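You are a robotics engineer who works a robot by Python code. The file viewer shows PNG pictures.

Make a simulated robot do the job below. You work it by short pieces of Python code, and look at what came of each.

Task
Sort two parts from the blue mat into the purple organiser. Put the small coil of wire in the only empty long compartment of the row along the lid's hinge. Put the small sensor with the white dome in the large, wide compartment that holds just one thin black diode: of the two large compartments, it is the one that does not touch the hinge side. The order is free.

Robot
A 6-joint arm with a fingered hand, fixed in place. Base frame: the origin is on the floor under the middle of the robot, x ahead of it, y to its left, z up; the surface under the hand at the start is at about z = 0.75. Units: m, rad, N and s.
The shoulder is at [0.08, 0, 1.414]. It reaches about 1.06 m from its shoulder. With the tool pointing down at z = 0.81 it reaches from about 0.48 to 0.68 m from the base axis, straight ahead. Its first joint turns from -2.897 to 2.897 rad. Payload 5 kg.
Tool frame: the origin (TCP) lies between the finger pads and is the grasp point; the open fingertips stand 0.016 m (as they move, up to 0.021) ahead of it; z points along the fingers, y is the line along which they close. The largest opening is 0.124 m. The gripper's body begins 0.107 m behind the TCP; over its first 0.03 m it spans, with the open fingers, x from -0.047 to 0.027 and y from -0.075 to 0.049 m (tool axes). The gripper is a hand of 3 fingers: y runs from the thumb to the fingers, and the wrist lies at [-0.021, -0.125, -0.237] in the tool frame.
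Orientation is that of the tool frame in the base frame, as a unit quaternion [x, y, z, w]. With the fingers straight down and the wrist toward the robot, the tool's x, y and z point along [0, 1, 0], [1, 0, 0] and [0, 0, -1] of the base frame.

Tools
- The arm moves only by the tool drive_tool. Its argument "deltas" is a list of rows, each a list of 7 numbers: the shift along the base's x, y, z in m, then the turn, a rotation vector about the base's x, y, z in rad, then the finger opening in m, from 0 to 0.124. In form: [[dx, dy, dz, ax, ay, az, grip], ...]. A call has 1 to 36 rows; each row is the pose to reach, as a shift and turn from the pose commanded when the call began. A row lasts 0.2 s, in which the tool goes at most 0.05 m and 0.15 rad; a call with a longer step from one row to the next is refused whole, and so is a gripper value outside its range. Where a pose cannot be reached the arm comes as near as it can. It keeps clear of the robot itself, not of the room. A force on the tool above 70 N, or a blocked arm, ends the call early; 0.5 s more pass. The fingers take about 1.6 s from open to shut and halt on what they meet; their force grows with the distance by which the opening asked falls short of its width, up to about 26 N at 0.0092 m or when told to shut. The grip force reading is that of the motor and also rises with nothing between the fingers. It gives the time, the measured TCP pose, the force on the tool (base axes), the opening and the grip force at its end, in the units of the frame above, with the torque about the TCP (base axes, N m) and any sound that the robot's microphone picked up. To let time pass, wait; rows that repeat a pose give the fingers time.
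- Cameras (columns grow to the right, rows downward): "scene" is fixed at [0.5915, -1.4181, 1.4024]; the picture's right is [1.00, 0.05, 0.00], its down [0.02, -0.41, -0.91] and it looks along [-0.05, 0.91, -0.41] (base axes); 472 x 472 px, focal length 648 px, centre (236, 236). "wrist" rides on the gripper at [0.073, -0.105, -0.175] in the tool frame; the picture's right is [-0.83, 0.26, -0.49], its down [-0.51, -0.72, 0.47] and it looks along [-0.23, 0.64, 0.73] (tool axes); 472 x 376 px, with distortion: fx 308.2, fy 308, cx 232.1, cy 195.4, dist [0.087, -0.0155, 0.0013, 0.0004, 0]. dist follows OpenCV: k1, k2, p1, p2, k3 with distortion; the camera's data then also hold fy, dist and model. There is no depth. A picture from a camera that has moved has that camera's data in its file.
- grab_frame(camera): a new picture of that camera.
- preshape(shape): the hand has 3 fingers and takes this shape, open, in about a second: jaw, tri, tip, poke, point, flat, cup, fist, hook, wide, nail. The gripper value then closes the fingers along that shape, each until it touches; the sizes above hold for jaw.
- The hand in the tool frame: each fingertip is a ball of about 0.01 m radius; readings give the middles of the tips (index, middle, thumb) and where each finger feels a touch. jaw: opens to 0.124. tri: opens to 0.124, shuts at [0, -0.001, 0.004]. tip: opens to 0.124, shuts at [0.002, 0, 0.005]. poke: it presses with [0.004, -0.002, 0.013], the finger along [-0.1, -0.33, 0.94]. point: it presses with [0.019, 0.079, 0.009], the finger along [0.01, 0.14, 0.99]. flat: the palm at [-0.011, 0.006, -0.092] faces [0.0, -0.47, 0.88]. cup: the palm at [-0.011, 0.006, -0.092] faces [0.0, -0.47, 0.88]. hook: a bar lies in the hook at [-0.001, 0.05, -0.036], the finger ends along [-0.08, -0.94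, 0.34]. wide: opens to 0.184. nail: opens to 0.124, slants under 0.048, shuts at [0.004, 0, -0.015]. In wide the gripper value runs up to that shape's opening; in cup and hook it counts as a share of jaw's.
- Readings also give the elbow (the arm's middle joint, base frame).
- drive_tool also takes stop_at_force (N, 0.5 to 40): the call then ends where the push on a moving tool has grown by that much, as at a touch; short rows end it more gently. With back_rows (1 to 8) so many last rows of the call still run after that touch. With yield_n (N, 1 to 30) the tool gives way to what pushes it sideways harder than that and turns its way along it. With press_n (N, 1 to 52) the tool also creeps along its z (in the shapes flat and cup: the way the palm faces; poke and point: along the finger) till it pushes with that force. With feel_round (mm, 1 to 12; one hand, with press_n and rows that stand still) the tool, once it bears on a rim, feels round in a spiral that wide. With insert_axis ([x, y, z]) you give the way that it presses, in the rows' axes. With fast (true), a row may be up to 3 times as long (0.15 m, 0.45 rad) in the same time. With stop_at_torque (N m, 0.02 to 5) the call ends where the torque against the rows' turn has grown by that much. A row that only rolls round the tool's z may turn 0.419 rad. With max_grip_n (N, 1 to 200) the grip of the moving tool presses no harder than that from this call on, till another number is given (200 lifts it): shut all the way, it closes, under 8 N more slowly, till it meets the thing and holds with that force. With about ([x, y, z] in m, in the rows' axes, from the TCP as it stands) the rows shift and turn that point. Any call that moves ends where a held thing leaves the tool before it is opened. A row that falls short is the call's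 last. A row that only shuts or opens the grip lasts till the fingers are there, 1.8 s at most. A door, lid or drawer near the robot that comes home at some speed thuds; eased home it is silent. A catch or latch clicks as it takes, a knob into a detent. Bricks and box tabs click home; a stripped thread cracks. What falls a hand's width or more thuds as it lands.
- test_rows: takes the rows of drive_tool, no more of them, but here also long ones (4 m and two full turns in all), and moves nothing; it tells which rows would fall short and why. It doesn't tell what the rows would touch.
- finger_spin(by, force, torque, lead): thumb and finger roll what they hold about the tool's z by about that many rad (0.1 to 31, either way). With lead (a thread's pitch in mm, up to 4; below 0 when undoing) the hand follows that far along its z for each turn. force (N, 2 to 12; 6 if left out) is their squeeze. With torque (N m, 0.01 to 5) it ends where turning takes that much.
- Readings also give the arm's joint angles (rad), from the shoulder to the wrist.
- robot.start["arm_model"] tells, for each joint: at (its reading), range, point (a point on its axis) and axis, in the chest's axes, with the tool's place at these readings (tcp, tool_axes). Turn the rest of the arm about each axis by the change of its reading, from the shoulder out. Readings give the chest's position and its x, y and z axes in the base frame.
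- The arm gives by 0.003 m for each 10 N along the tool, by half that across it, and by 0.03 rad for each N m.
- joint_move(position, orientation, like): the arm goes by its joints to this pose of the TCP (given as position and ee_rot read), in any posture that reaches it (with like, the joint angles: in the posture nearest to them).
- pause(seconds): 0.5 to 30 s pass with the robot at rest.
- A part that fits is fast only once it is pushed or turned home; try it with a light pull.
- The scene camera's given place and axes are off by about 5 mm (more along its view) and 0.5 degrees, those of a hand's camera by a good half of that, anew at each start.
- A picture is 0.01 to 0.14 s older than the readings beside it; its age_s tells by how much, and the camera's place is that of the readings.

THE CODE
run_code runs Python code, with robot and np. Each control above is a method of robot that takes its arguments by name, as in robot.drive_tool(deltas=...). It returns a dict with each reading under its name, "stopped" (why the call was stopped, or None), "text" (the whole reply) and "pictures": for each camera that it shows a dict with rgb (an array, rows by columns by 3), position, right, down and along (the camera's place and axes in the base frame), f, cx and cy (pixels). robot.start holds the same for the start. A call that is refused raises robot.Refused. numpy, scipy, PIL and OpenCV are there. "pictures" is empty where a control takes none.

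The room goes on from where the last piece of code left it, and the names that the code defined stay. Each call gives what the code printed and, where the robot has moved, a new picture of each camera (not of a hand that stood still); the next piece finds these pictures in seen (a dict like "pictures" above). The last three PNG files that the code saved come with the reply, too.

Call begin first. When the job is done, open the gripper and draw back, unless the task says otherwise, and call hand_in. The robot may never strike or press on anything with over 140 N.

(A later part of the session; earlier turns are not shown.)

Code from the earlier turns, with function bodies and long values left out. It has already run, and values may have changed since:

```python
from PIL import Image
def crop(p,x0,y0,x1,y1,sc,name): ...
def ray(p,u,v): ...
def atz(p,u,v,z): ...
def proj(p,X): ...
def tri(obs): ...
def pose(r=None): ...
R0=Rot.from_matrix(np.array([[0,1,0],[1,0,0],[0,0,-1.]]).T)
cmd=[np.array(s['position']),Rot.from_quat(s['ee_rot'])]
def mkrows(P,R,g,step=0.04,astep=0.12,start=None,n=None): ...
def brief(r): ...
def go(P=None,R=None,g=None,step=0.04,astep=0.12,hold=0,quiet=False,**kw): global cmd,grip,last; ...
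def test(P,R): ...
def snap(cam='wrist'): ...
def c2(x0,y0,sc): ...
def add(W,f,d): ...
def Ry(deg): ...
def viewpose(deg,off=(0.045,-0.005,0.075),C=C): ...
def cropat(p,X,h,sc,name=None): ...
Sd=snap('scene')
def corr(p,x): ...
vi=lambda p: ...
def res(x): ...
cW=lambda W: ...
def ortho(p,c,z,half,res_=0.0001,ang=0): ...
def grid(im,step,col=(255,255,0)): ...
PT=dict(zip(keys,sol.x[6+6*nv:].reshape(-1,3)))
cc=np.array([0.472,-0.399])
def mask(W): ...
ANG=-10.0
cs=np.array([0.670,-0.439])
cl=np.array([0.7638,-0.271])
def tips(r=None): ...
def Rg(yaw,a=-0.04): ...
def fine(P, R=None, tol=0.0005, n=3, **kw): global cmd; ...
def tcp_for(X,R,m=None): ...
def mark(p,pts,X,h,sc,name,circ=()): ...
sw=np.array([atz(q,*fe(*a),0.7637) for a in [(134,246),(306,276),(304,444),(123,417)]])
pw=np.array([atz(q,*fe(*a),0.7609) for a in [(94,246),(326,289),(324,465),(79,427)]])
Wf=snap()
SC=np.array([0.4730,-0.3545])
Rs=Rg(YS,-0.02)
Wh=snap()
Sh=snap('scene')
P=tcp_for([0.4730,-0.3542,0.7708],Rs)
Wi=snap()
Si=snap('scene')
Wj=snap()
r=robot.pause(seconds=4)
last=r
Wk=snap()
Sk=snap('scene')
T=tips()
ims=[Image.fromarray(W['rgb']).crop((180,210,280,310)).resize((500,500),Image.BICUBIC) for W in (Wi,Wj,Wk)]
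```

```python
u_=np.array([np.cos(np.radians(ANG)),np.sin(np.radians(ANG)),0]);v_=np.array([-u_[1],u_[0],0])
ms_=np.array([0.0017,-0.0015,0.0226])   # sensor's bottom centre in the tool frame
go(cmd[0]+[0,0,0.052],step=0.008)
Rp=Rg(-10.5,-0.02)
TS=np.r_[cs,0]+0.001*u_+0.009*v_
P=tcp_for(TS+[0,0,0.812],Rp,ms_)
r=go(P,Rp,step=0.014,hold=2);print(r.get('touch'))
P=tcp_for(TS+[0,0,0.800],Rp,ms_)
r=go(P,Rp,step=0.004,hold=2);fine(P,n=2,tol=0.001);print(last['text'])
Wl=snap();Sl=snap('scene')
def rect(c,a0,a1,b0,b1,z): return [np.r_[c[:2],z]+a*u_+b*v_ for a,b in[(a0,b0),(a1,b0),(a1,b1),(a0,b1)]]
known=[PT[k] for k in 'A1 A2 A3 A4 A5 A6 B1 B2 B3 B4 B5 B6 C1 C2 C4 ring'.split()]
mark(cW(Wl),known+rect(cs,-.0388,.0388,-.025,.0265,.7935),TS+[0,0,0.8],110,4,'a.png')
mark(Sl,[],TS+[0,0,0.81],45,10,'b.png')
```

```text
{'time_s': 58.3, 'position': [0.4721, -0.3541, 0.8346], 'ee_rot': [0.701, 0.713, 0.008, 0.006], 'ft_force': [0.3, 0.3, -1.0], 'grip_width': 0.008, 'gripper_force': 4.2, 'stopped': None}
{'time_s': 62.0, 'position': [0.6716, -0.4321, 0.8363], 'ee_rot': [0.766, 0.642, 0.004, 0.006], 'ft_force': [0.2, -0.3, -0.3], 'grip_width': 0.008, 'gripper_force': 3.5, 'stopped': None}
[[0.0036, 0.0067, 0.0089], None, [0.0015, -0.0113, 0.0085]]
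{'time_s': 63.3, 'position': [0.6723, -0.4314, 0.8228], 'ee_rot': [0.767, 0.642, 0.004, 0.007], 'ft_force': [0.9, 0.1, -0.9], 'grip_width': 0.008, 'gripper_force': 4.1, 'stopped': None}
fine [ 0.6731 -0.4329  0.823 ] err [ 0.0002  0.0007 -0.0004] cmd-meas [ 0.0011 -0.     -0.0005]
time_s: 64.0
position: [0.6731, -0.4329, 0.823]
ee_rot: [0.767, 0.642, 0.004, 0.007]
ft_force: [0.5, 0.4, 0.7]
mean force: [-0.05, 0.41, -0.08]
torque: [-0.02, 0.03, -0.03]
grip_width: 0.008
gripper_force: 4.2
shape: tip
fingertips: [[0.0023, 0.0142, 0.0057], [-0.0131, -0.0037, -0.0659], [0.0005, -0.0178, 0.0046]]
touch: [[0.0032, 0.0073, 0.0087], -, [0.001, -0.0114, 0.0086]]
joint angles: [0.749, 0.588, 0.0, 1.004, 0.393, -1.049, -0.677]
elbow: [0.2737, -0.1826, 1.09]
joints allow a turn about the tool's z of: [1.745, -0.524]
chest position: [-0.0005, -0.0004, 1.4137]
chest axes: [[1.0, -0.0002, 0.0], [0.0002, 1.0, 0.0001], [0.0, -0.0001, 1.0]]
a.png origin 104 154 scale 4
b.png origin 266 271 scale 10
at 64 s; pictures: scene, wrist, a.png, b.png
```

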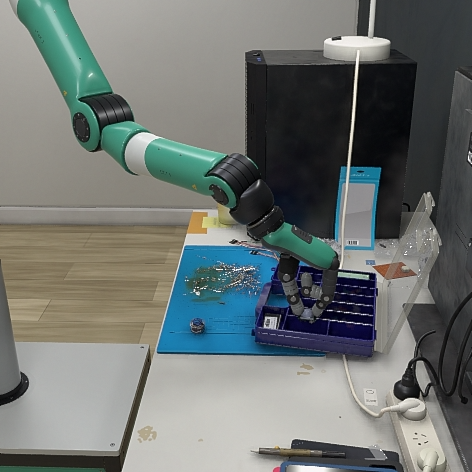

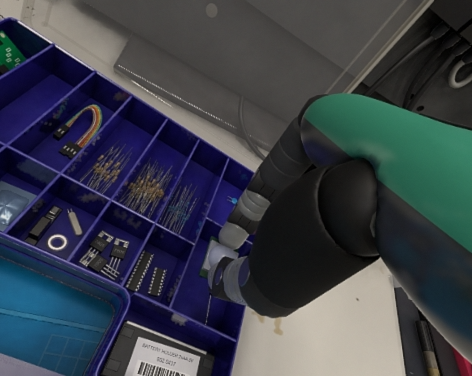

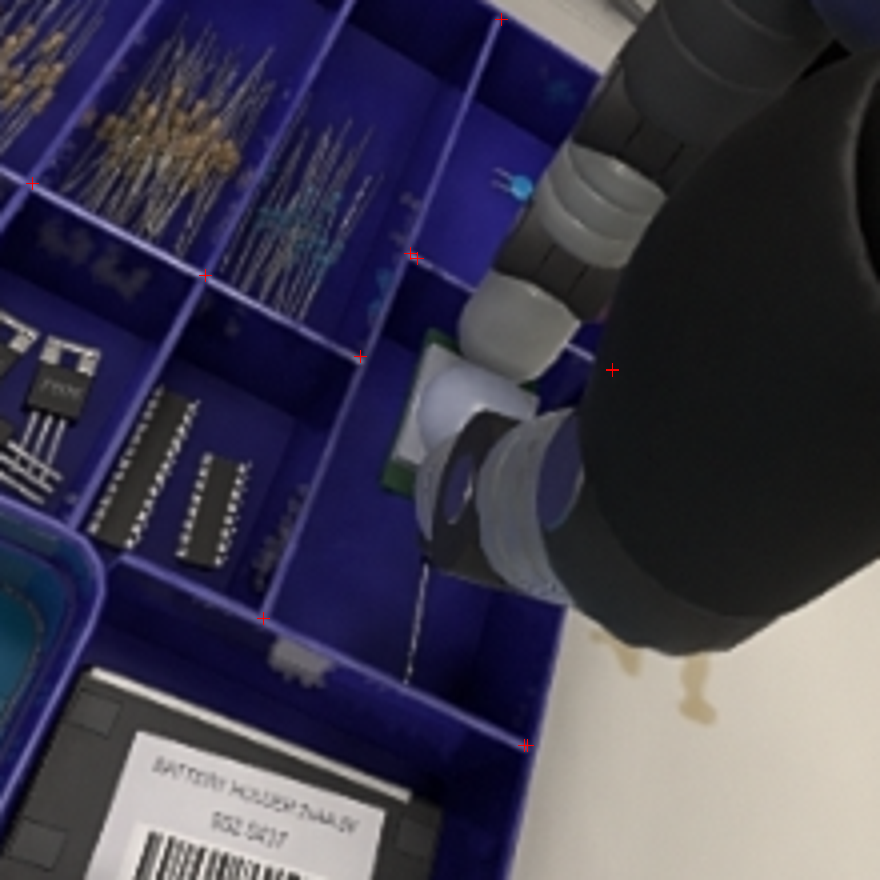

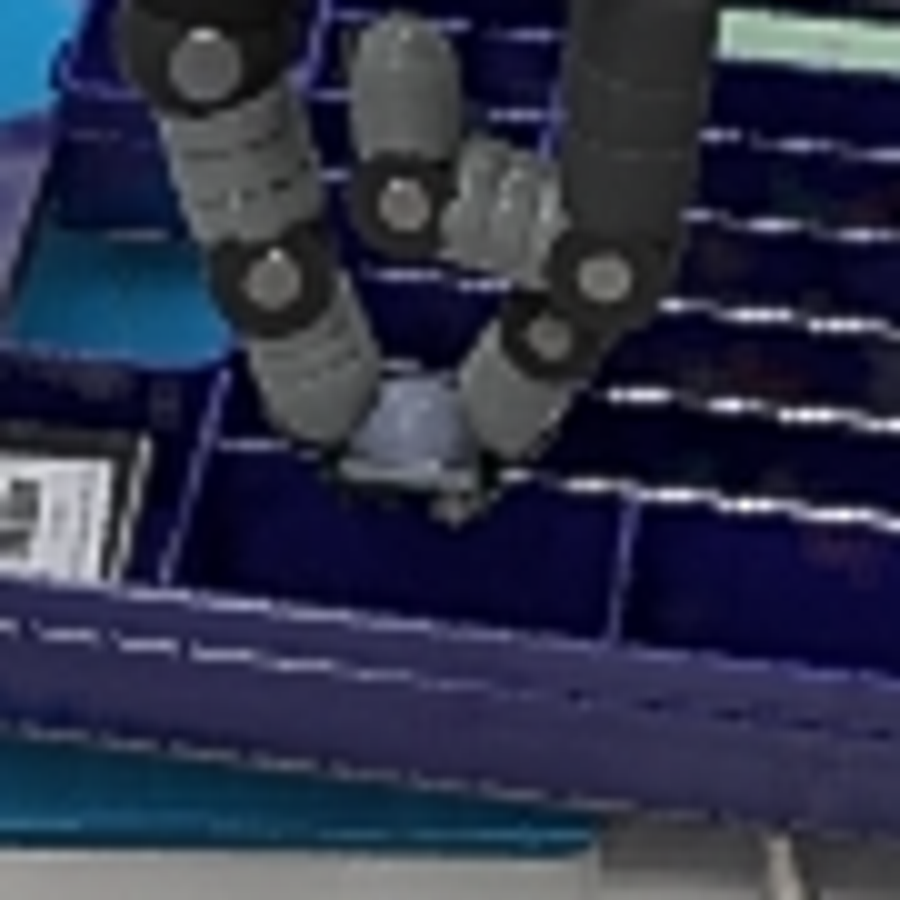

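```python
r=go(cmd[0]+[0,0,-0.026],step=0.003,stop_at_force=3)
if not r['stopped']:
    r=go(cmd[0]+[0,0,-0.013],step=0.001,stop_at_force=2.2)
p,R=pose();print('sensor bottom',p+R.apply(ms_));print(last['text'])
Wm=snap();Sm=snap('scene')
mark(cW(Wm),known+rect(cs,-.0388,.0388,-.025,.0265,.7935),TS+[0,0,0.78],110,4,'a.png')
mark(Sm,[],TS+[0,0,0.80],45,10,'b.png')
```

```text
{'time_s': 66.2, 'position': [0.6731, -0.4313, 0.7968], 'ee_rot': [0.767, 0.642, 0.004, 0.006], 'ft_force': [0.3, -0.2, -1.4], 'grip_width': 0.008, 'gripper_force': 4.1, 'stopped': None}
RESYNC time_s: 69.7
position: [0.6735, -0.433, 0.786]
ee_rot: [0.767, 0.642, 0.004, 0.007]
ft_force: [-0.1, 0.0, 1.4]
torque: [-0.03, -0.01, 0.0]
grip_width: 0.008
gripper_force: 4.4
shape: tip
fingertips: [[0.0023, 0.0142, 0.0057], [-0.0131, -0.0037, -0.0659], [0.0005, -0.0178, 0.0046]]
touch: [[0.0031, 0.0069, 0.0089], -, [0.0013, -0.0103, 0.0087]]
joint angles: [0.749, 0.611, 0.0, 0.864, 0.422, -0.941, -0.731]
elbow: [0.2818, -0.1843, 1.0949]
joints allow a turn about the tool's z of: [1.571, -0.349]
chest position: [-0.0005, -0.0003, 1.4137]
chest axes: [[1.0, -0.0002, 0.0], [0.0002, 1.0, 0.0], [0.0, 0.0, 1.0]]
stopped in row 14: the force on the tool changed by as much as was asked; the commanded pose now lies on the row's line, as far along as the tool got
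sensor bottom [ 0.6727 -0.4312  0.7634]
time_s: 69.7
position: [0.6735, -0.433, 0.786]
ee_rot: [0.767, 0.642, 0.004, 0.007]
ft_force: [-0.1, 0.0, 1.4]
torque: [-0.03, -0.01, 0.0]
grip_width: 0.008
gripper_force: 4.4
shape: tip
fingertips: [[0.0023, 0.0142, 0.0057], [-0.0131, -0.0037, -0.0659], [0.0005, -0.0178, 0.0046]]
touch: [[0.0031, 0.0069, 0.0089], -, [0.0013, -0.0103, 0.0087]]
joint angles: [0.749, 0.611, 0.0, 0.864, 0.422, -0.941, -0.731]
elbow: [0.2818, -0.1843, 1.0949]
joints allow a turn about the tool's z of: [1.571, -0.349]
chest position: [-0.0005, -0.0003, 1.4137]
chest axes: [[1.0, -0.0002, 0.0], [0.0002, 1.0, 0.0], [0.0, 0.0, 1.0]]
stopped in row 14: the force on the tool changed by as much as was asked; the commanded pose now lies on the row's line, as far along as the tool got
a.png origin 115 146 scale 4
b.png origin 266 276 scale 10
at 71 s; pictures: scene, wrist, a.png, b.png
```

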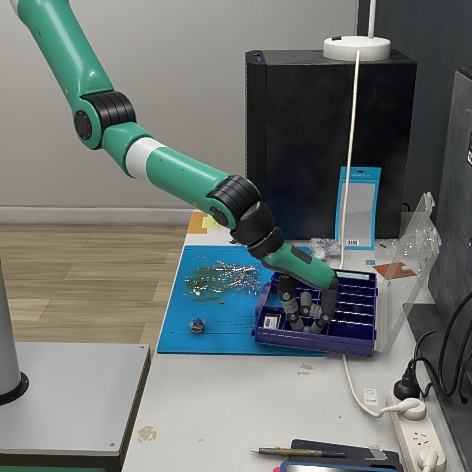

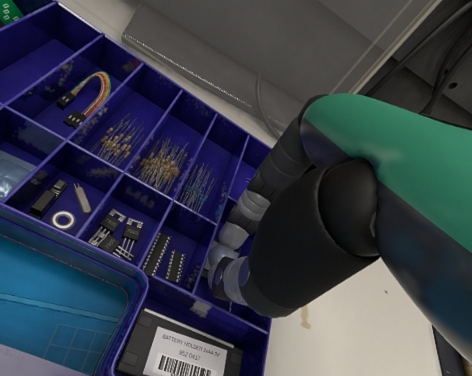

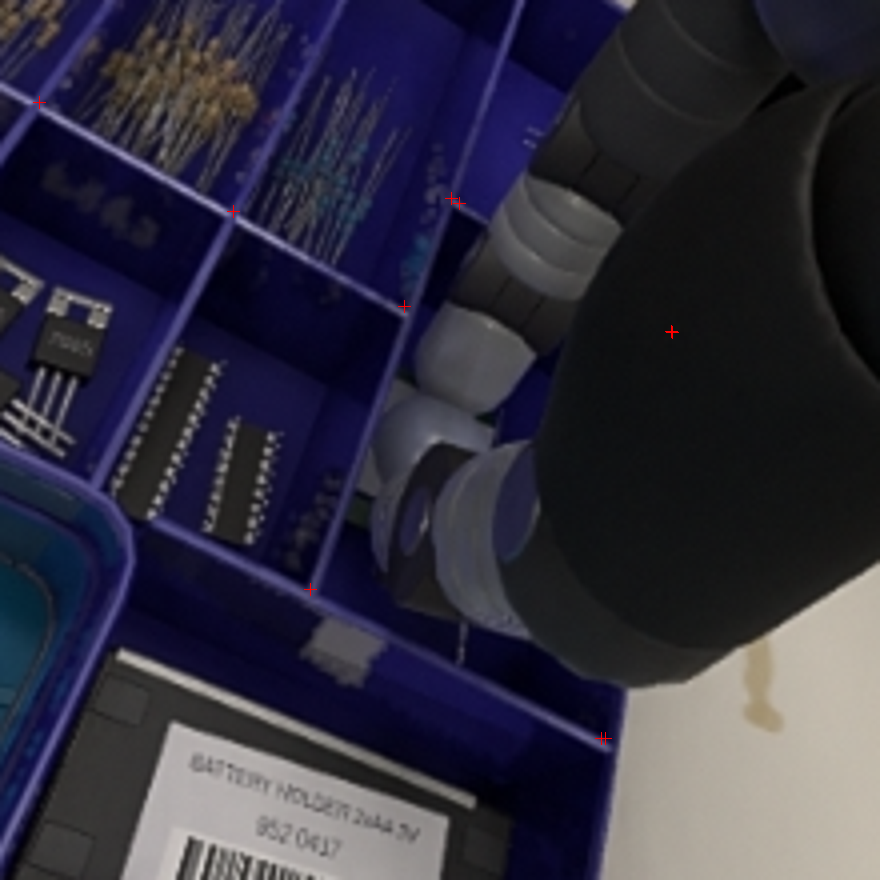

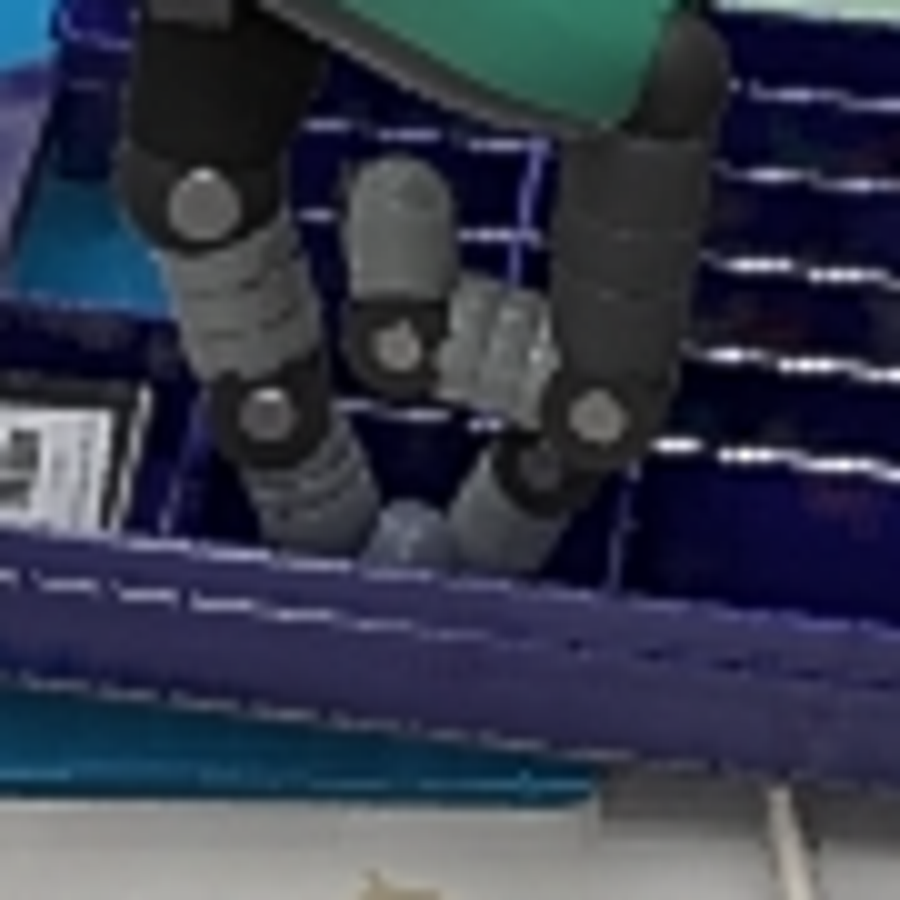

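```python
r=go(g=0.018,hold=2);print(r['text'])
r=go(cmd[0]+[0,0,0.03],step=0.005,stop_at_force=4);print(r.get('touch'))
r=go(cmd[0]+[0,0,0.05],step=0.015)
r=go([0.655,-0.50,0.875],R0,step=0.02,g=0.05,hold=2)
Wn=snap()
mark(cW(Wn),known,TS+[0,0,0.78],90,5,'a.png')
Image.fromarray(grid(ortho(cW(Wn),cs,0.772,0.05,0.000125,ANG),40)).save('b.png')
```

```text
{'time_s': 72.6, 'position': [0.6733, -0.4331, 0.7858], 'ee_rot': [0.767, 0.642, 0.004, 0.007], 'ft_force': [-1.1, 0.7, 0.7], 'grip_width': 0.0185, 'gripper_force': 0.0, 'stopped': None}
time_s: 72.6
position: [0.6733, -0.4331, 0.7858]
ee_rot: [0.767, 0.642, 0.004, 0.007]
ft_force: [-1.1, 0.7, 0.7]
mean force: [-0.5, 0.17, 0.92]
torque: [-0.01, -0.02, 0.03]
grip_width: 0.0185
gripper_force: 0.0
shape: tip
fingertips: [[0.0018, 0.0199, 0.0046], [-0.0131, -0.0038, -0.0651], [0.0002, -0.0221, 0.005]]
touch: [[0.0027, 0.0385, -0.0081], -, -]
joint angles: [0.749, 0.609, 0.0, 0.866, 0.424, -0.941, -0.733]
elbow: [0.2818, -0.1843, 1.0949]
joints allow a turn about the tool's z of: [1.571, -0.349]
chest position: [-0.0005, -0.0004, 1.4137]
chest axes: [[1.0, -0.0002, 0.0], [0.0002, 1.0, 0.0], [0.0, 0.0, 1.0]]
{'time_s': 74.7, 'position': [0.674, -0.4317, 0.8162], 'ee_rot': [0.767, 0.642, 0.004, 0.007], 'ft_force': [0.3, -0.4, -0.2], 'grip_width': 0.0186, 'gripper_force': 0.0, 'stopped': None}
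None
{'time_s': 76.0, 'position': [0.6729, -0.4339, 0.8659], 'ee_rot': [0.767, 0.642, 0.004, 0.007], 'ft_force': [0.5, -0.7, -0.1], 'grip_width': 0.0186, 'gripper_force': 0.1, 'stopped': None}
{'time_s': 77.3, 'position': [0.6547, -0.501, 0.8746], 'ee_rot': [0.709, 0.706, 0.003, 0.0], 'ft_force': [0.9, 0.7, 0.4], 'grip_width': 0.0482, 'gripper_force': 0.0, 'stopped': None}
a.png origin 30 147 scale 5
at 77 s; pictures: scene, wrist, a.png, b.png
```

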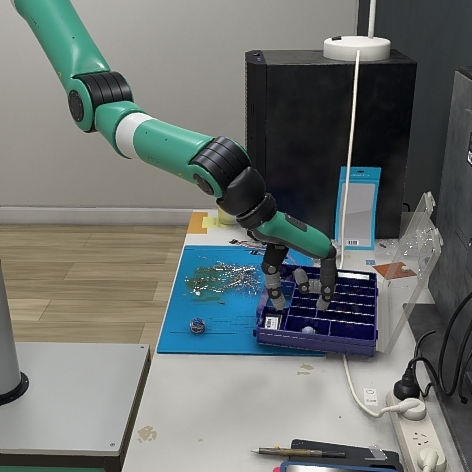

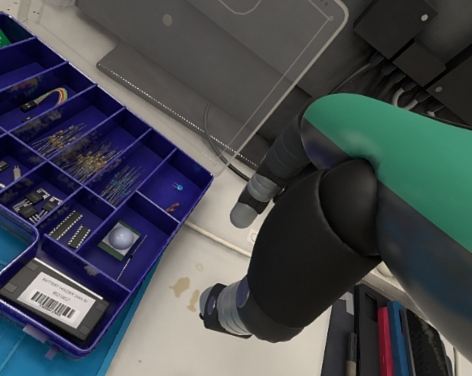

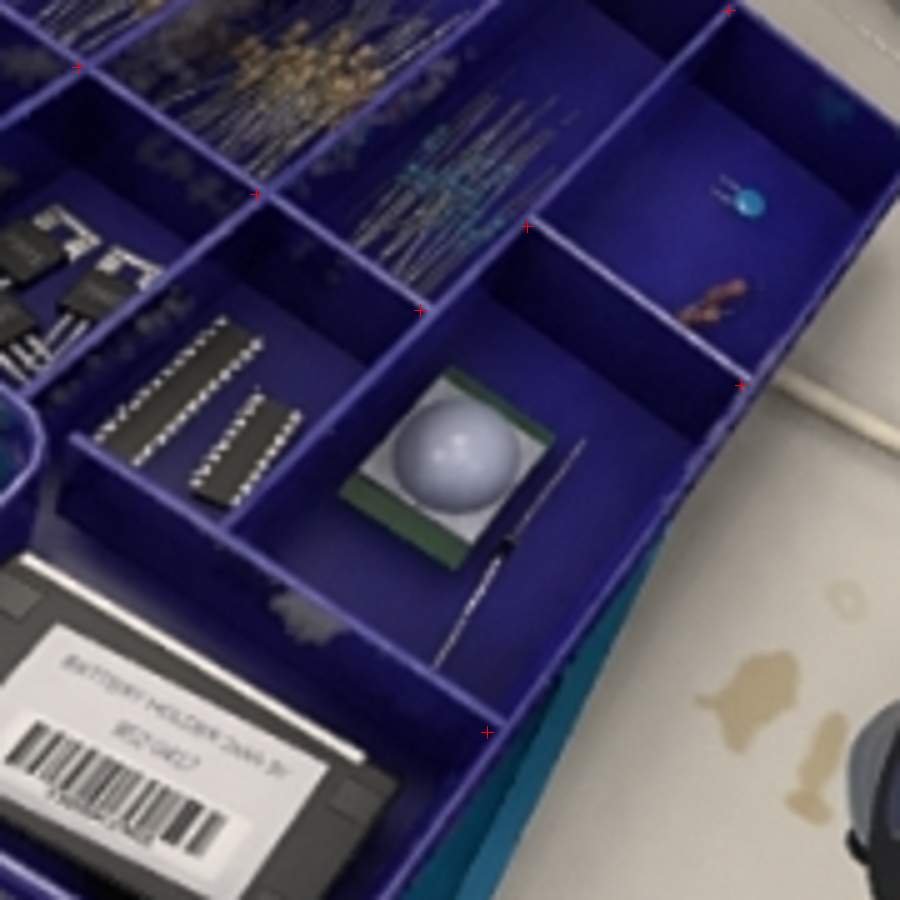

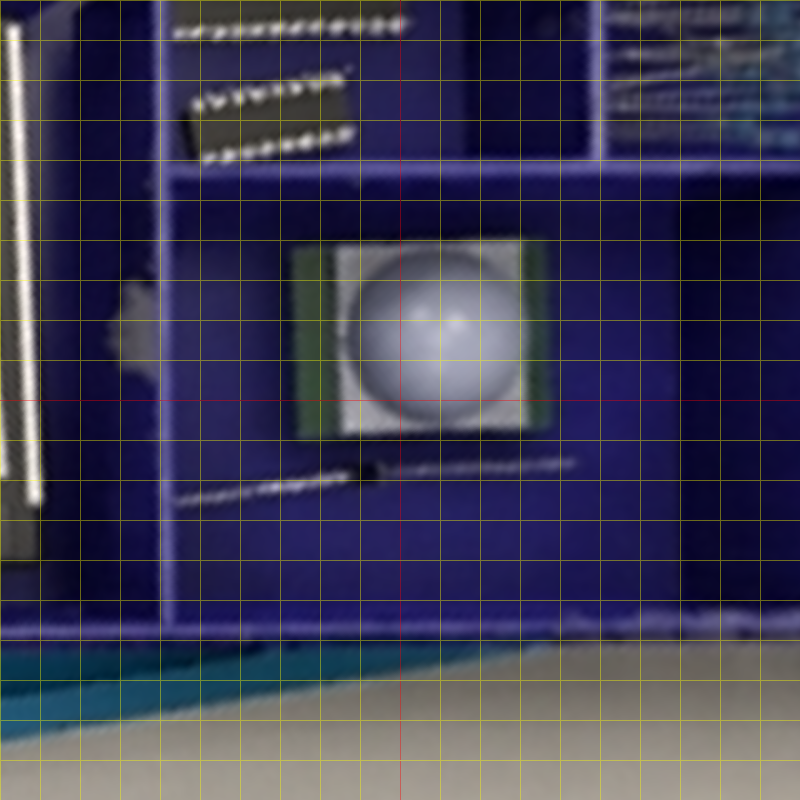

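```python
r=go([0.72,-0.345,0.89],R0,step=0.03,hold=3);Wo=snap()
r=go([0.74,-0.29,0.87],Ry(-10),step=0.03,hold=3);Wp=snap();Sp=snap('scene')
ims=[grid(ortho(cW(W),cl,0.793,0.0625,0.0002,ANG),25) for W in (Wo,Wp)]
Image.fromarray(np.hstack(ims)).save('a.png')
A=np.hstack([S['rgb'][180:370,240:450] for S in (Sd,Sp)])
Image.fromarray(A).resize((420*3,190*3),Image.BICUBIC).save('b.png')
```

```text
{'time_s': 79.1, 'position': [0.72, -0.3448, 0.8922], 'ee_rot': [0.709, 0.706, 0.002, 0.001], 'ft_force': [-0.2, -0.8, 0.4], 'grip_width': 0.0482, 'gripper_force': 0.0, 'stopped': None}
{'time_s': 80.4, 'position': [0.7412, -0.2877, 0.8705], 'ee_rot': [0.766, 0.642, 0.001, 0.002], 'ft_force': [0.2, -1.2, 0.2], 'grip_width': 0.0482, 'gripper_force': 0.0, 'stopped': None}
at 80 s; pictures: scene, wrist, a.png, b.png
```

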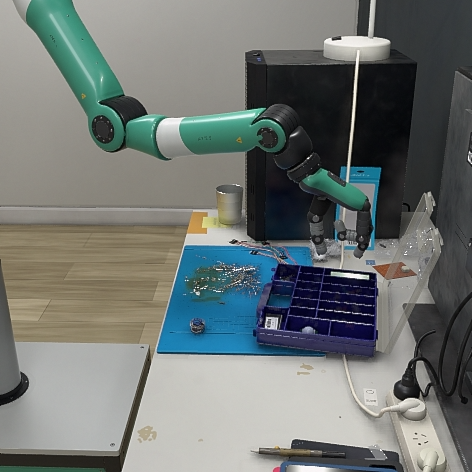

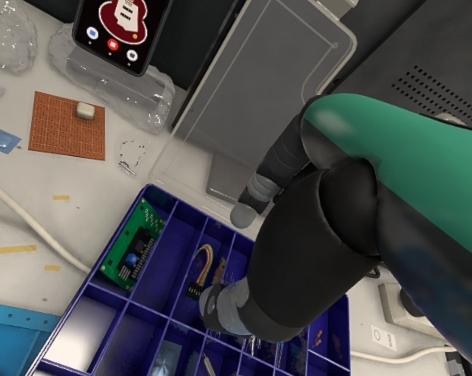

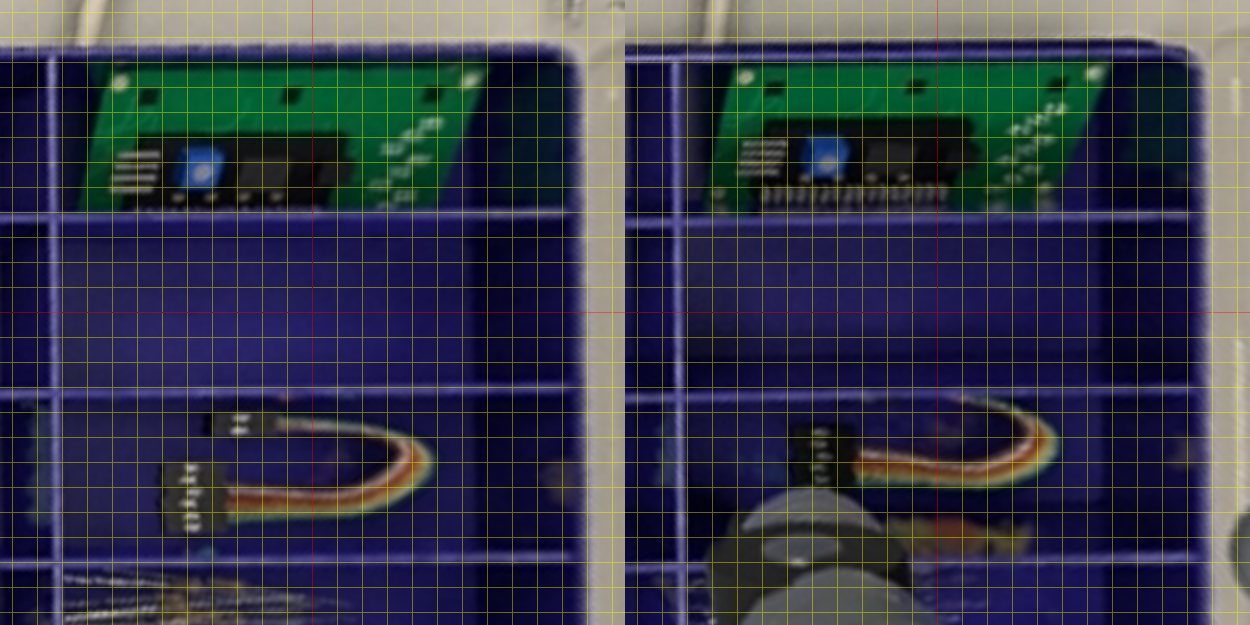

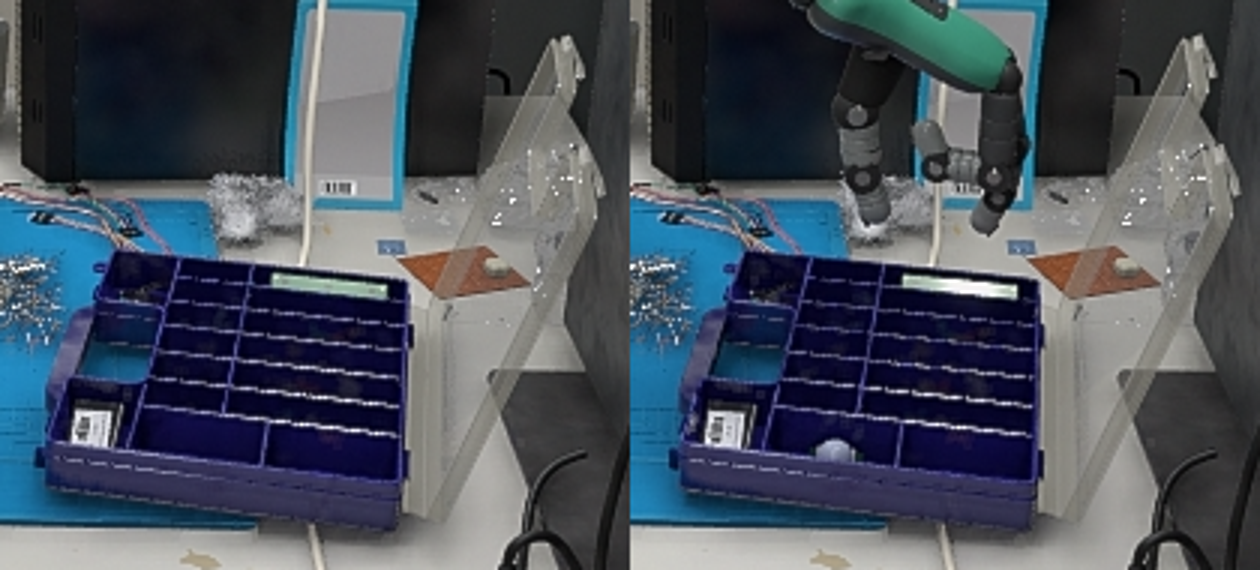

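```python
cl2=np.r_[cl,0]+0.0017*v_+0.0003*u_;ANG2=-9.4
print(cl2)
go([0.52,-0.38,0.88],Ry(-20),step=0.035)
YC=-74;Rc=Rg(YC,-0.02)
go(tcp_for([*cc,0.83],Rc),Rc,g=0.052,hold=1)
P=tcp_for([*cc,0.795],Rc)
go(P,Rc,step=0.01,hold=2);fine(P,n=2,tol=0.001)
print(last['fingertips'],tips())
Wq=snap();Sq=snap('scene');T=tips()
ims=[grid(ortho(cW(W),cc,0.765,0.025),50) for W in (Wf,Wq)]
Image.fromarray(np.hstack(ims)).save('a.png')
mark(Sq,[],[*cc,0.78],45,10,'b.png')
for W in (Wf,Wq): print(cW(W)['position']-[*cc,0.765])
```

```text
[ 0.7644 -0.2694  0.    ]
{'time_s': 82.3, 'position': [0.5182, -0.3792, 0.8814], 'ee_rot': [0.82, 0.573, 0.002, 0.0], 'ft_force': [0.2, -0.2, -0.3], 'grip_width': 0.0482, 'gripper_force': 0.0, 'stopped': None}
{'time_s': 84.4, 'position': [0.4707, -0.3985, 0.8345], 'ee_rot': [0.99, 0.137, 0.003, 0.012], 'ft_force': [1.3, 0.6, -0.3], 'grip_width': 0.0506, 'gripper_force': 0.0, 'stopped': None}
{'time_s': 85.6, 'position': [0.4717, -0.3998, 0.7986], 'ee_rot': [0.99, 0.138, 0.002, 0.013], 'ft_force': [0.5, 0.3, -1.3], 'grip_width': 0.0506, 'gripper_force': 0.2, 'stopped': None}
fine [ 0.4709 -0.4002  0.7993] err [0.0006 0.0001 0.0003] cmd-meas [ 0.0004 -0.0002  0.0013]
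[[-0.0002, 0.0359, 0.0048], [-0.0126, -0.004, -0.0574], [-0.0001, -0.0365, 0.0038]] [[ 0.4806 -0.4349  0.7955]
 [ 0.4571 -0.3984  0.8565]
 [ 0.4609 -0.3652  0.7945]]
b.png origin 155 274 scale 10
[0.0798 0.145  0.2018]
[0.0376 0.1258 0.2067]
at 86 s; pictures: scene, wrist, a.png, b.png
```

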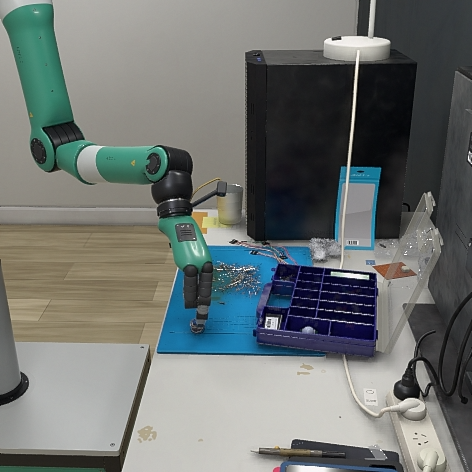

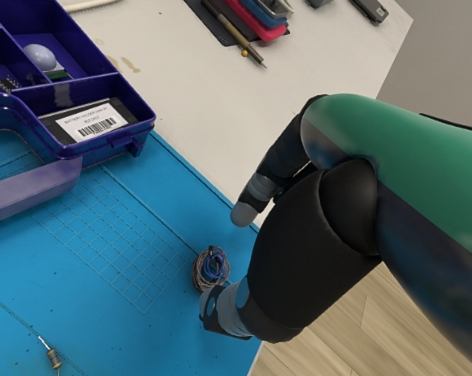

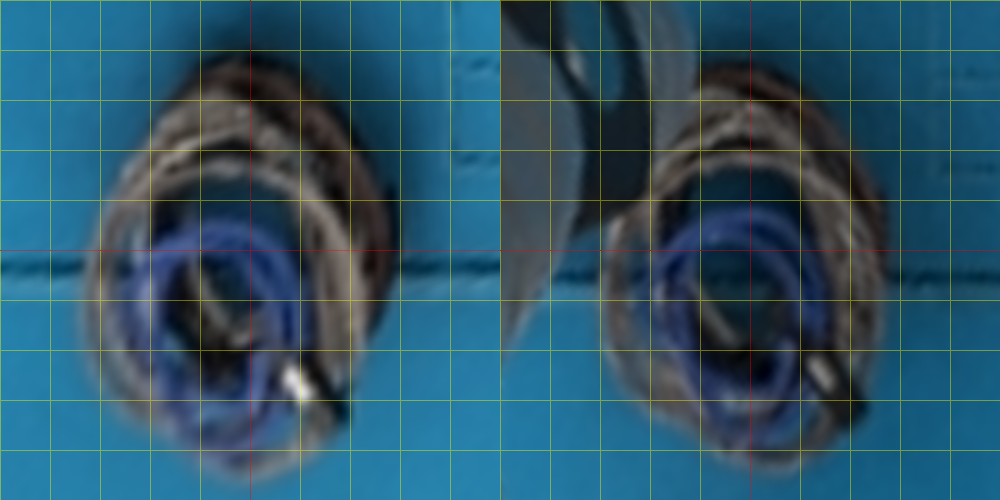

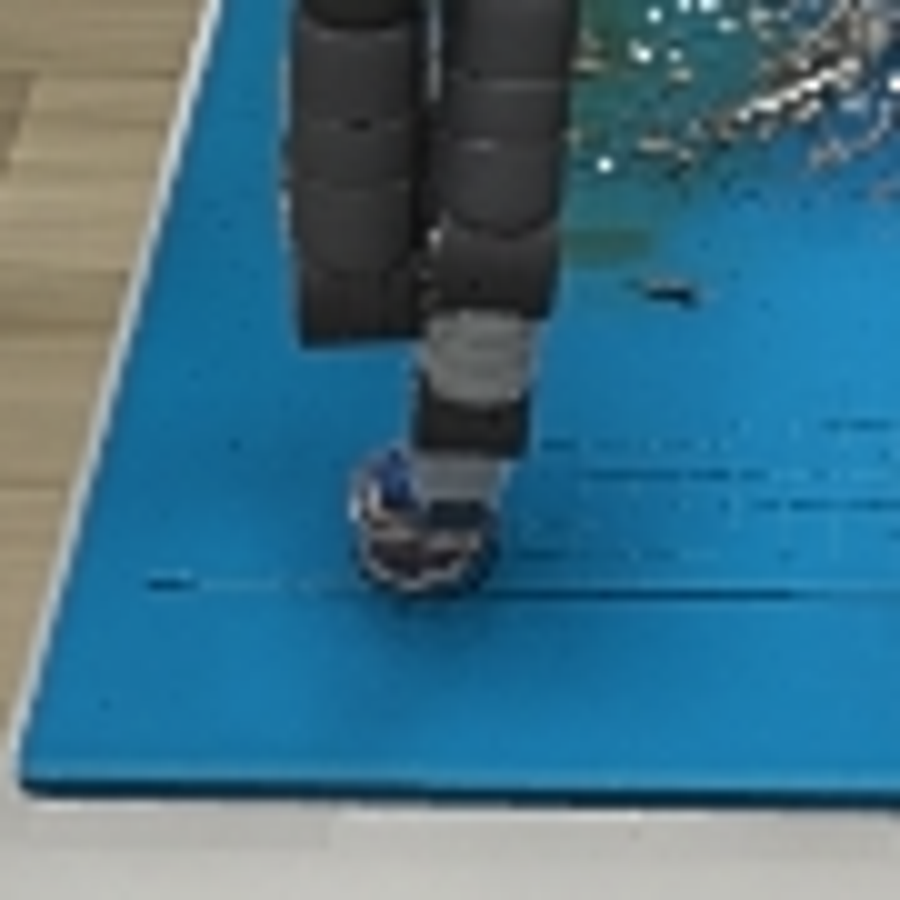

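```python
mid=np.array([0.0006,-0.0006,0.0044])
P=tcp_for([*cc,0.7668],Rc)
off=cmd[0]-pose()[0]
r=go(P+[off[0],off[1],0],Rc,step=0.005,hold=1,stop_at_force=4)
fine(P,n=2,tol=0.0008);print(tips())
Wr=snap()
r=go(g=0.0,hold=3,max_grip_n=5);print(r['text']);print(tips())
Ws=snap();Ss=snap('scene');Pg=pose()
ims=[Image.fromarray(W['rgb']).crop((170,190,290,320)).resize((600,650),Image.BICUBIC) for W in (Wr,Ws)]
Image.fromarray(np.hstack(ims)).save('a.png')
mark(Ss,[],[*cc,0.775],35,12,'b.png')
```

```text
{'time_s': 87.9, 'position': [0.4709, -0.4, 0.7719], 'ee_rot': [0.99, 0.138, 0.003, 0.012], 'ft_force': [-0.3, 0.5, 0.3], 'grip_width': 0.0506, 'gripper_force': 0.0, 'stopped': None}
fine [ 0.4716 -0.3997  0.7709] err [-0.      0.      0.0003] cmd-meas [ 0.001   0.0002 -0.0004]
[[ 0.4813 -0.4344  0.767 ]
 [ 0.4579 -0.398   0.8282]
 [ 0.4621 -0.3649  0.7674]]
{'time_s': 90.5, 'position': [0.4716, -0.3998, 0.771], 'ee_rot': [0.99, 0.138, 0.003, 0.013], 'ft_force': [-0.5, -0.6, 0.4], 'grip_width': 0.0296, 'gripper_force': 5.7, 'stopped': None}
time_s: 90.5
position: [0.4716, -0.3998, 0.771]
ee_rot: [0.99, 0.138, 0.003, 0.013]
ft_force: [-0.5, -0.6, 0.4]
mean force: [-0.18, 0.19, 0.19]
torque: [0.03, 0.01, -0.02]
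grip_width: 0.0296
gripper_force: 5.7
shape: tip
fingertips: [[0.002, 0.0235, 0.0052], [-0.0118, -0.0044, -0.0654], [0.0002, -0.029, 0.0046]]
touch: [[-0.0015, 0.0163, 0.0065], -, [0.0022, -0.0203, 0.0039]]
joint angles: [0.696, 0.063, 0.0, 1.621, -0.393, -1.134, 0.663]
elbow: [0.134, -0.041, 1.0017]
joints allow a turn about the tool's z of: [2.269, -3.142]
chest position: [-0.0005, -0.0003, 1.4137]
chest axes: [[1.0, -0.0002, 0.0], [0.0002, 1.0, 0.0], [0.0, 0.0, 1.0]]
[[ 0.48   -0.422   0.7664]
 [ 0.4584 -0.3972  0.8362]
 [ 0.4639 -0.372   0.7656]]
b.png origin 165 286 scale 12
at 91 s; pictures: scene, wrist, a.png, b.png
```

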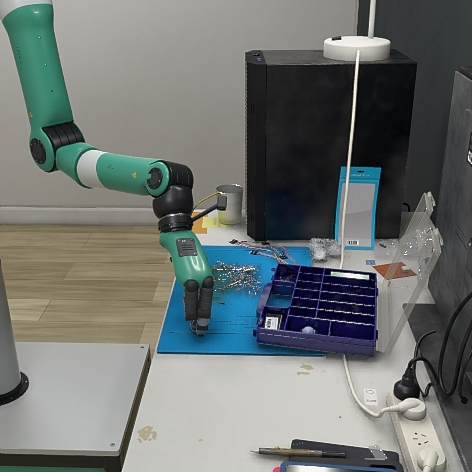

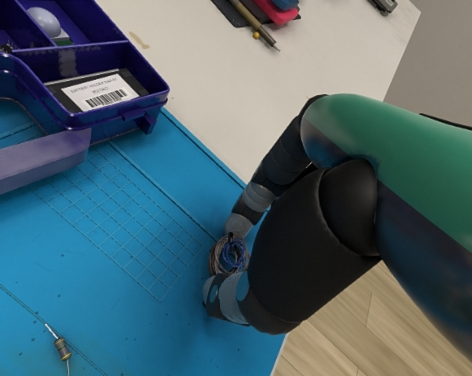

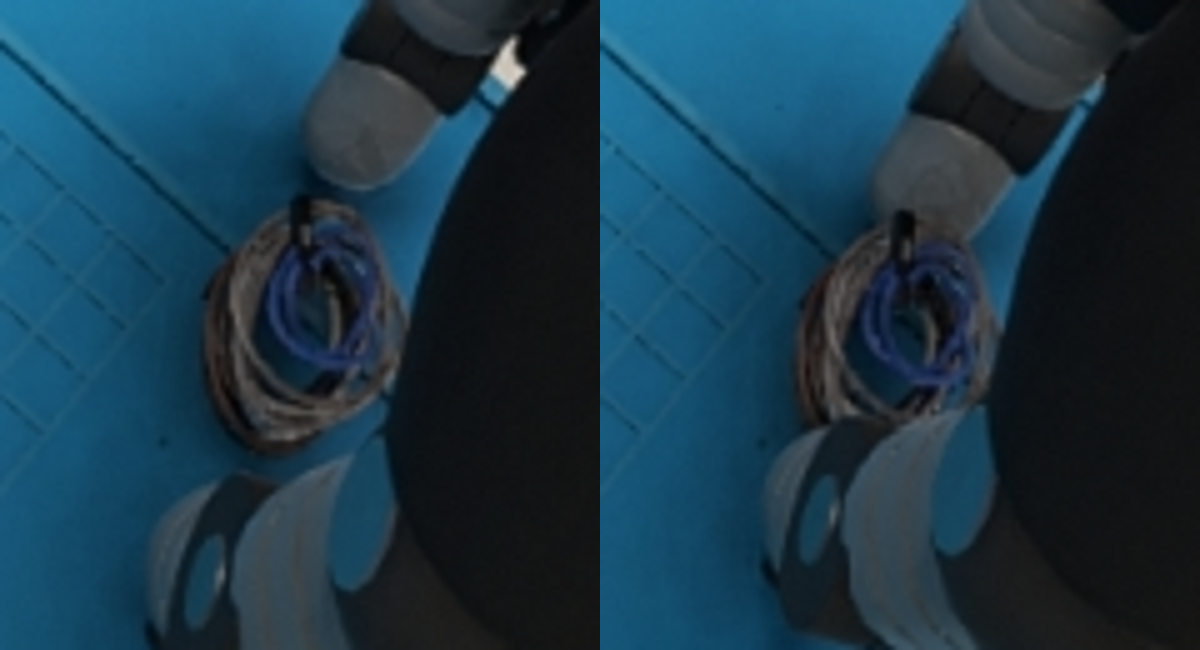

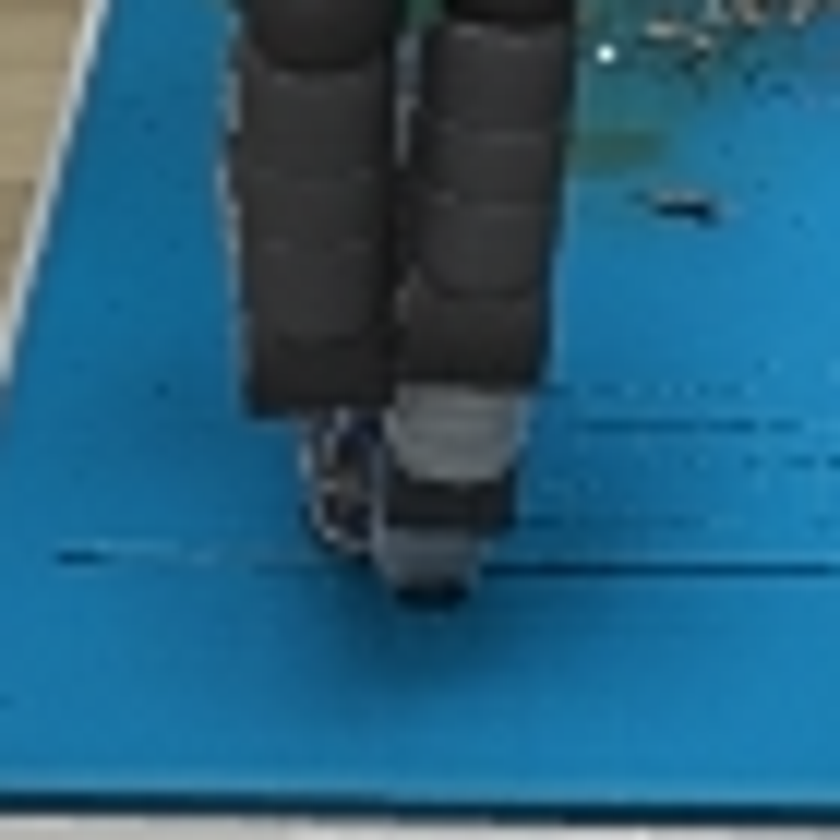

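```python
r=go(cmd[0]+[0,0,0.008],step=0.003,hold=1);print(r.get('touch'))
Wt1=snap()
r=robot.pause(seconds=3);last=r;print(r['text'])
Wt2=snap();St2=snap('scene')
ims=[Image.fromarray(W['rgb']).crop((180,200,280,310)).resize((500,550),Image.BICUBIC) for W in (Ws,Wt1,Wt2)]
Image.fromarray(np.hstack(ims)).save('a.png')
mark(St2,[],[*cc,0.775],35,12,'b.png')
```

```text
{'time_s': 91.6, 'position': [0.4716, -0.3992, 0.7769], 'ee_rot': [0.99, 0.138, 0.003, 0.013], 'ft_force': [-0.3, -0.7, -0.2], 'grip_width': 0.0296, 'gripper_force': 5.0, 'stopped': None}
[[-0.0007, 0.0164, 0.0057], None, [0.0018, -0.02, 0.0023]]
time_s: 94.6
position: [0.4715, -0.3992, 0.7769]
ee_rot: [0.99, 0.138, 0.003, 0.013]
ft_force: [0.5, 0.2, -0.2]
mean force: [0.05, 0.13, 0.06]
torque: [-0.01, 0.02, 0.03]
grip_width: 0.0296
gripper_force: 5.1
shape: tip
fingertips: [[0.002, 0.0235, 0.0052], [-0.0116, -0.0041, -0.0691], [0.0002, -0.0279, 0.0044]]
touch: [[-0.001, 0.016, 0.006], -, [0.0012, -0.0202, 0.0026]]
joint angles: [0.695, 0.065, 0.0, 1.641, -0.391, -1.155, 0.656]
elbow: [0.1293, -0.0449, 1.0001]
chest position: [-0.0005, -0.0003, 1.4137]
chest axes: [[1.0, -0.0002, 0.0], [0.0002, 1.0, 0.0], [0.0, 0.0, 1.0]]
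b.png origin 165 286 scale 12
at 95 s; pictures: scene, wrist, a.png, b.png
```

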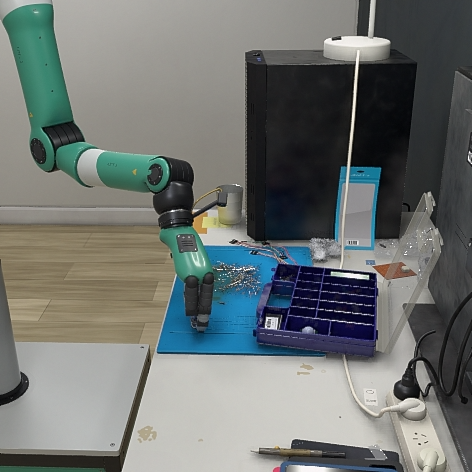

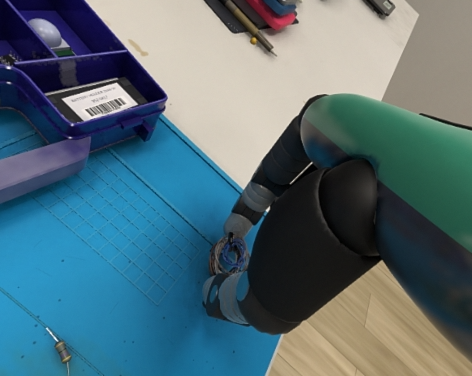

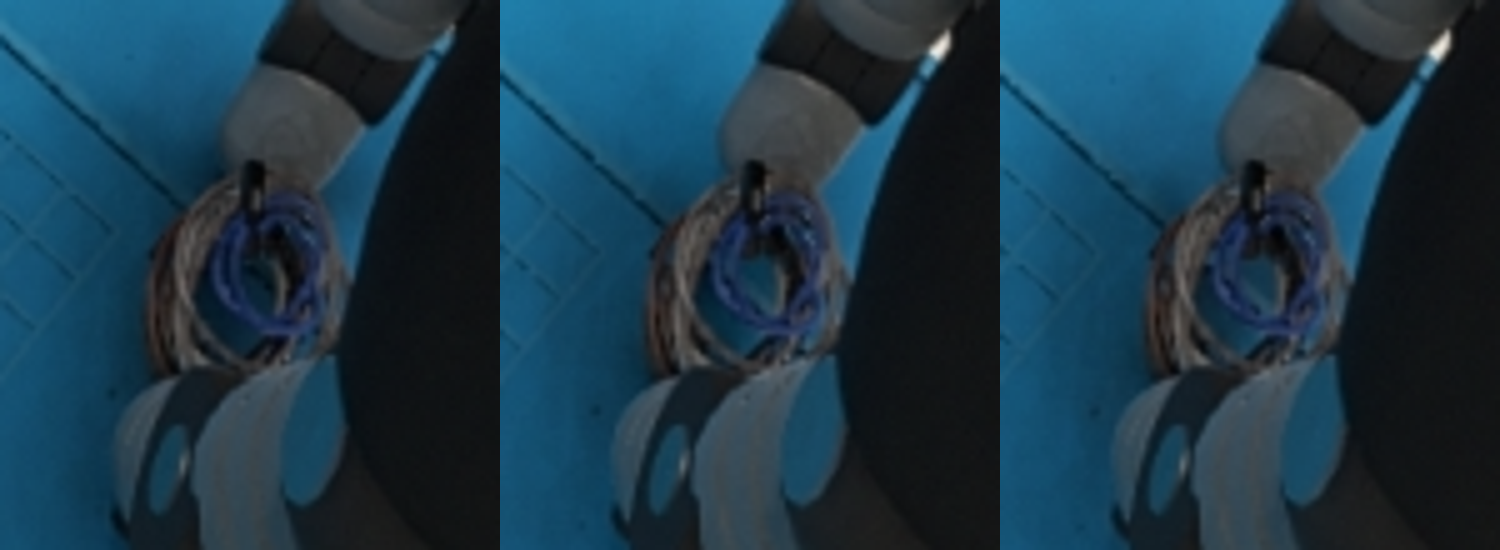

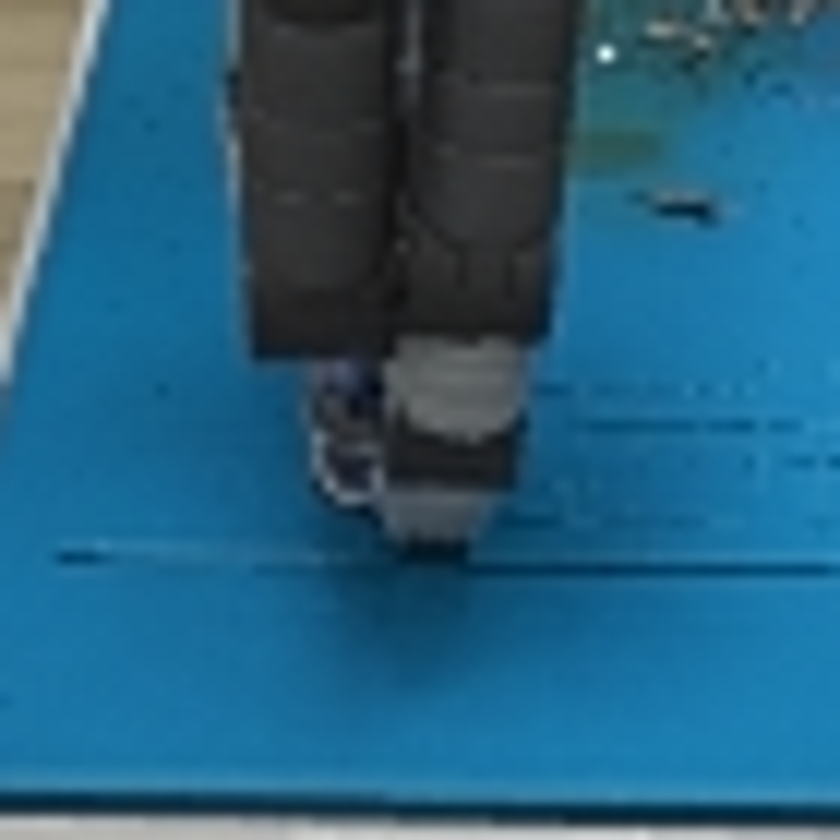

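```python
mc_=np.array([0.0005,-0.0022,0.0172])
ANG=ANG2;u_=np.array([np.cos(np.radians(ANG)),np.sin(np.radians(ANG)),0]);v_=np.array([-u_[1],u_[0],0])
go(cmd[0]+[0,0,0.068],step=0.01)
Rq=Rg(-9.0,-0.02)
P=tcp_for(cl2+[0,0,0.828],Rq,mc_);print(test(P,Rq)[:40])
r=go(P,Rq,step=0.016,astep=0.07,hold=2);print(r.get('touch'))
P=tcp_for(cl2+[0,0,0.799],Rq,mc_)
r=go(P,Rq,step=0.005,hold=2);fine(P,n=2,tol=0.0008);print(last['text'])
Wu=snap();Su=snap('scene')
p,R=pose();cb=p+R.apply(mc_);print('coil bottom',cb,'rel',(cb-cl2)@u_,(cb-cl2)@v_)
ims=[grid(ortho(cW(Wu),cl2,z,0.0625,0.0002,ANG),25) for z in (0.793,cb[2]+0.010)]
Image.fromarray(np.hstack(ims)).save('a.png')
mark(Su,[],cl2+[0,0,0.81],45,10,'b.png')
```

```text
{'time_s': 96.5, 'position': [0.474, -0.3986, 0.846], 'ee_rot': [0.99, 0.138, 0.003, 0.013], 'ft_force': [-0.1, -0.1, -0.3], 'grip_width': 0.0296, 'gripper_force': 5.2, 'stopped': None}
every row is in reach
fingertips at the 
{'time_s': 101.1, 'position': [0.7669, -0.2692, 0.846], 'ee_rot': [0.762, 0.647, 0.007, 0.009], 'ft_force': [0.6, -0.1, 0.3], 'grip_width': 0.0292, 'gripper_force': 5.3, 'stopped': None}
[[-0.0012, 0.0161, 0.0055], None, [0.0022, -0.0203, 0.0033]]
{'time_s': 102.8, 'position': [0.7672, -0.2705, 0.8156], 'ee_rot': [0.763, 0.646, 0.008, 0.009], 'ft_force': [-0.3, -0.4, 0.2], 'grip_width': 0.0292, 'gripper_force': 4.9, 'stopped': None}
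fine [ 0.7666 -0.2696  0.8182] err [-0.0005 -0.0006 -0.002 ] cmd-meas [-0.0001 -0.0009 -0.0006]
time_s: 104.2
position: [0.7666, -0.2696, 0.8182]
ee_rot: [0.763, 0.646, 0.008, 0.009]
ft_force: [0.0, 0.2, -0.1]
mean force: [0.29, -0.03, -0.52]
torque: [0.0, -0.02, 0.01]
grip_width: 0.0292
gripper_force: 4.4
shape: tip
fingertips: [[0.002, 0.0235, 0.0052], [-0.0116, -0.0041, -0.0691], [0.0002, -0.0279, 0.0044]]
touch: [[-0.0004, 0.0157, 0.0049], -, [0.0022, -0.0201, 0.0032]]
joint angles: [0.452, 0.539, 0.0, 1.066, 0.216, -0.969, -0.353]
elbow: [0.3014, -0.1064, 1.0794]
joints allow a turn about the tool's z of: [1.571, -0.698]
chest position: [-0.0005, -0.0004, 1.4137]
chest axes: [[1.0, -0.0002, 0.0], [0.0002, 1.0, 0.0], [0.0, 0.0, 1.0]]
coil bottom [ 0.7649 -0.2688  0.801 ] rel 0.00043158752004638767 0.0006546600492299085
b.png origin 309 230 scale 10
at 104 s; pictures: scene, wrist, a.png, b.png
```

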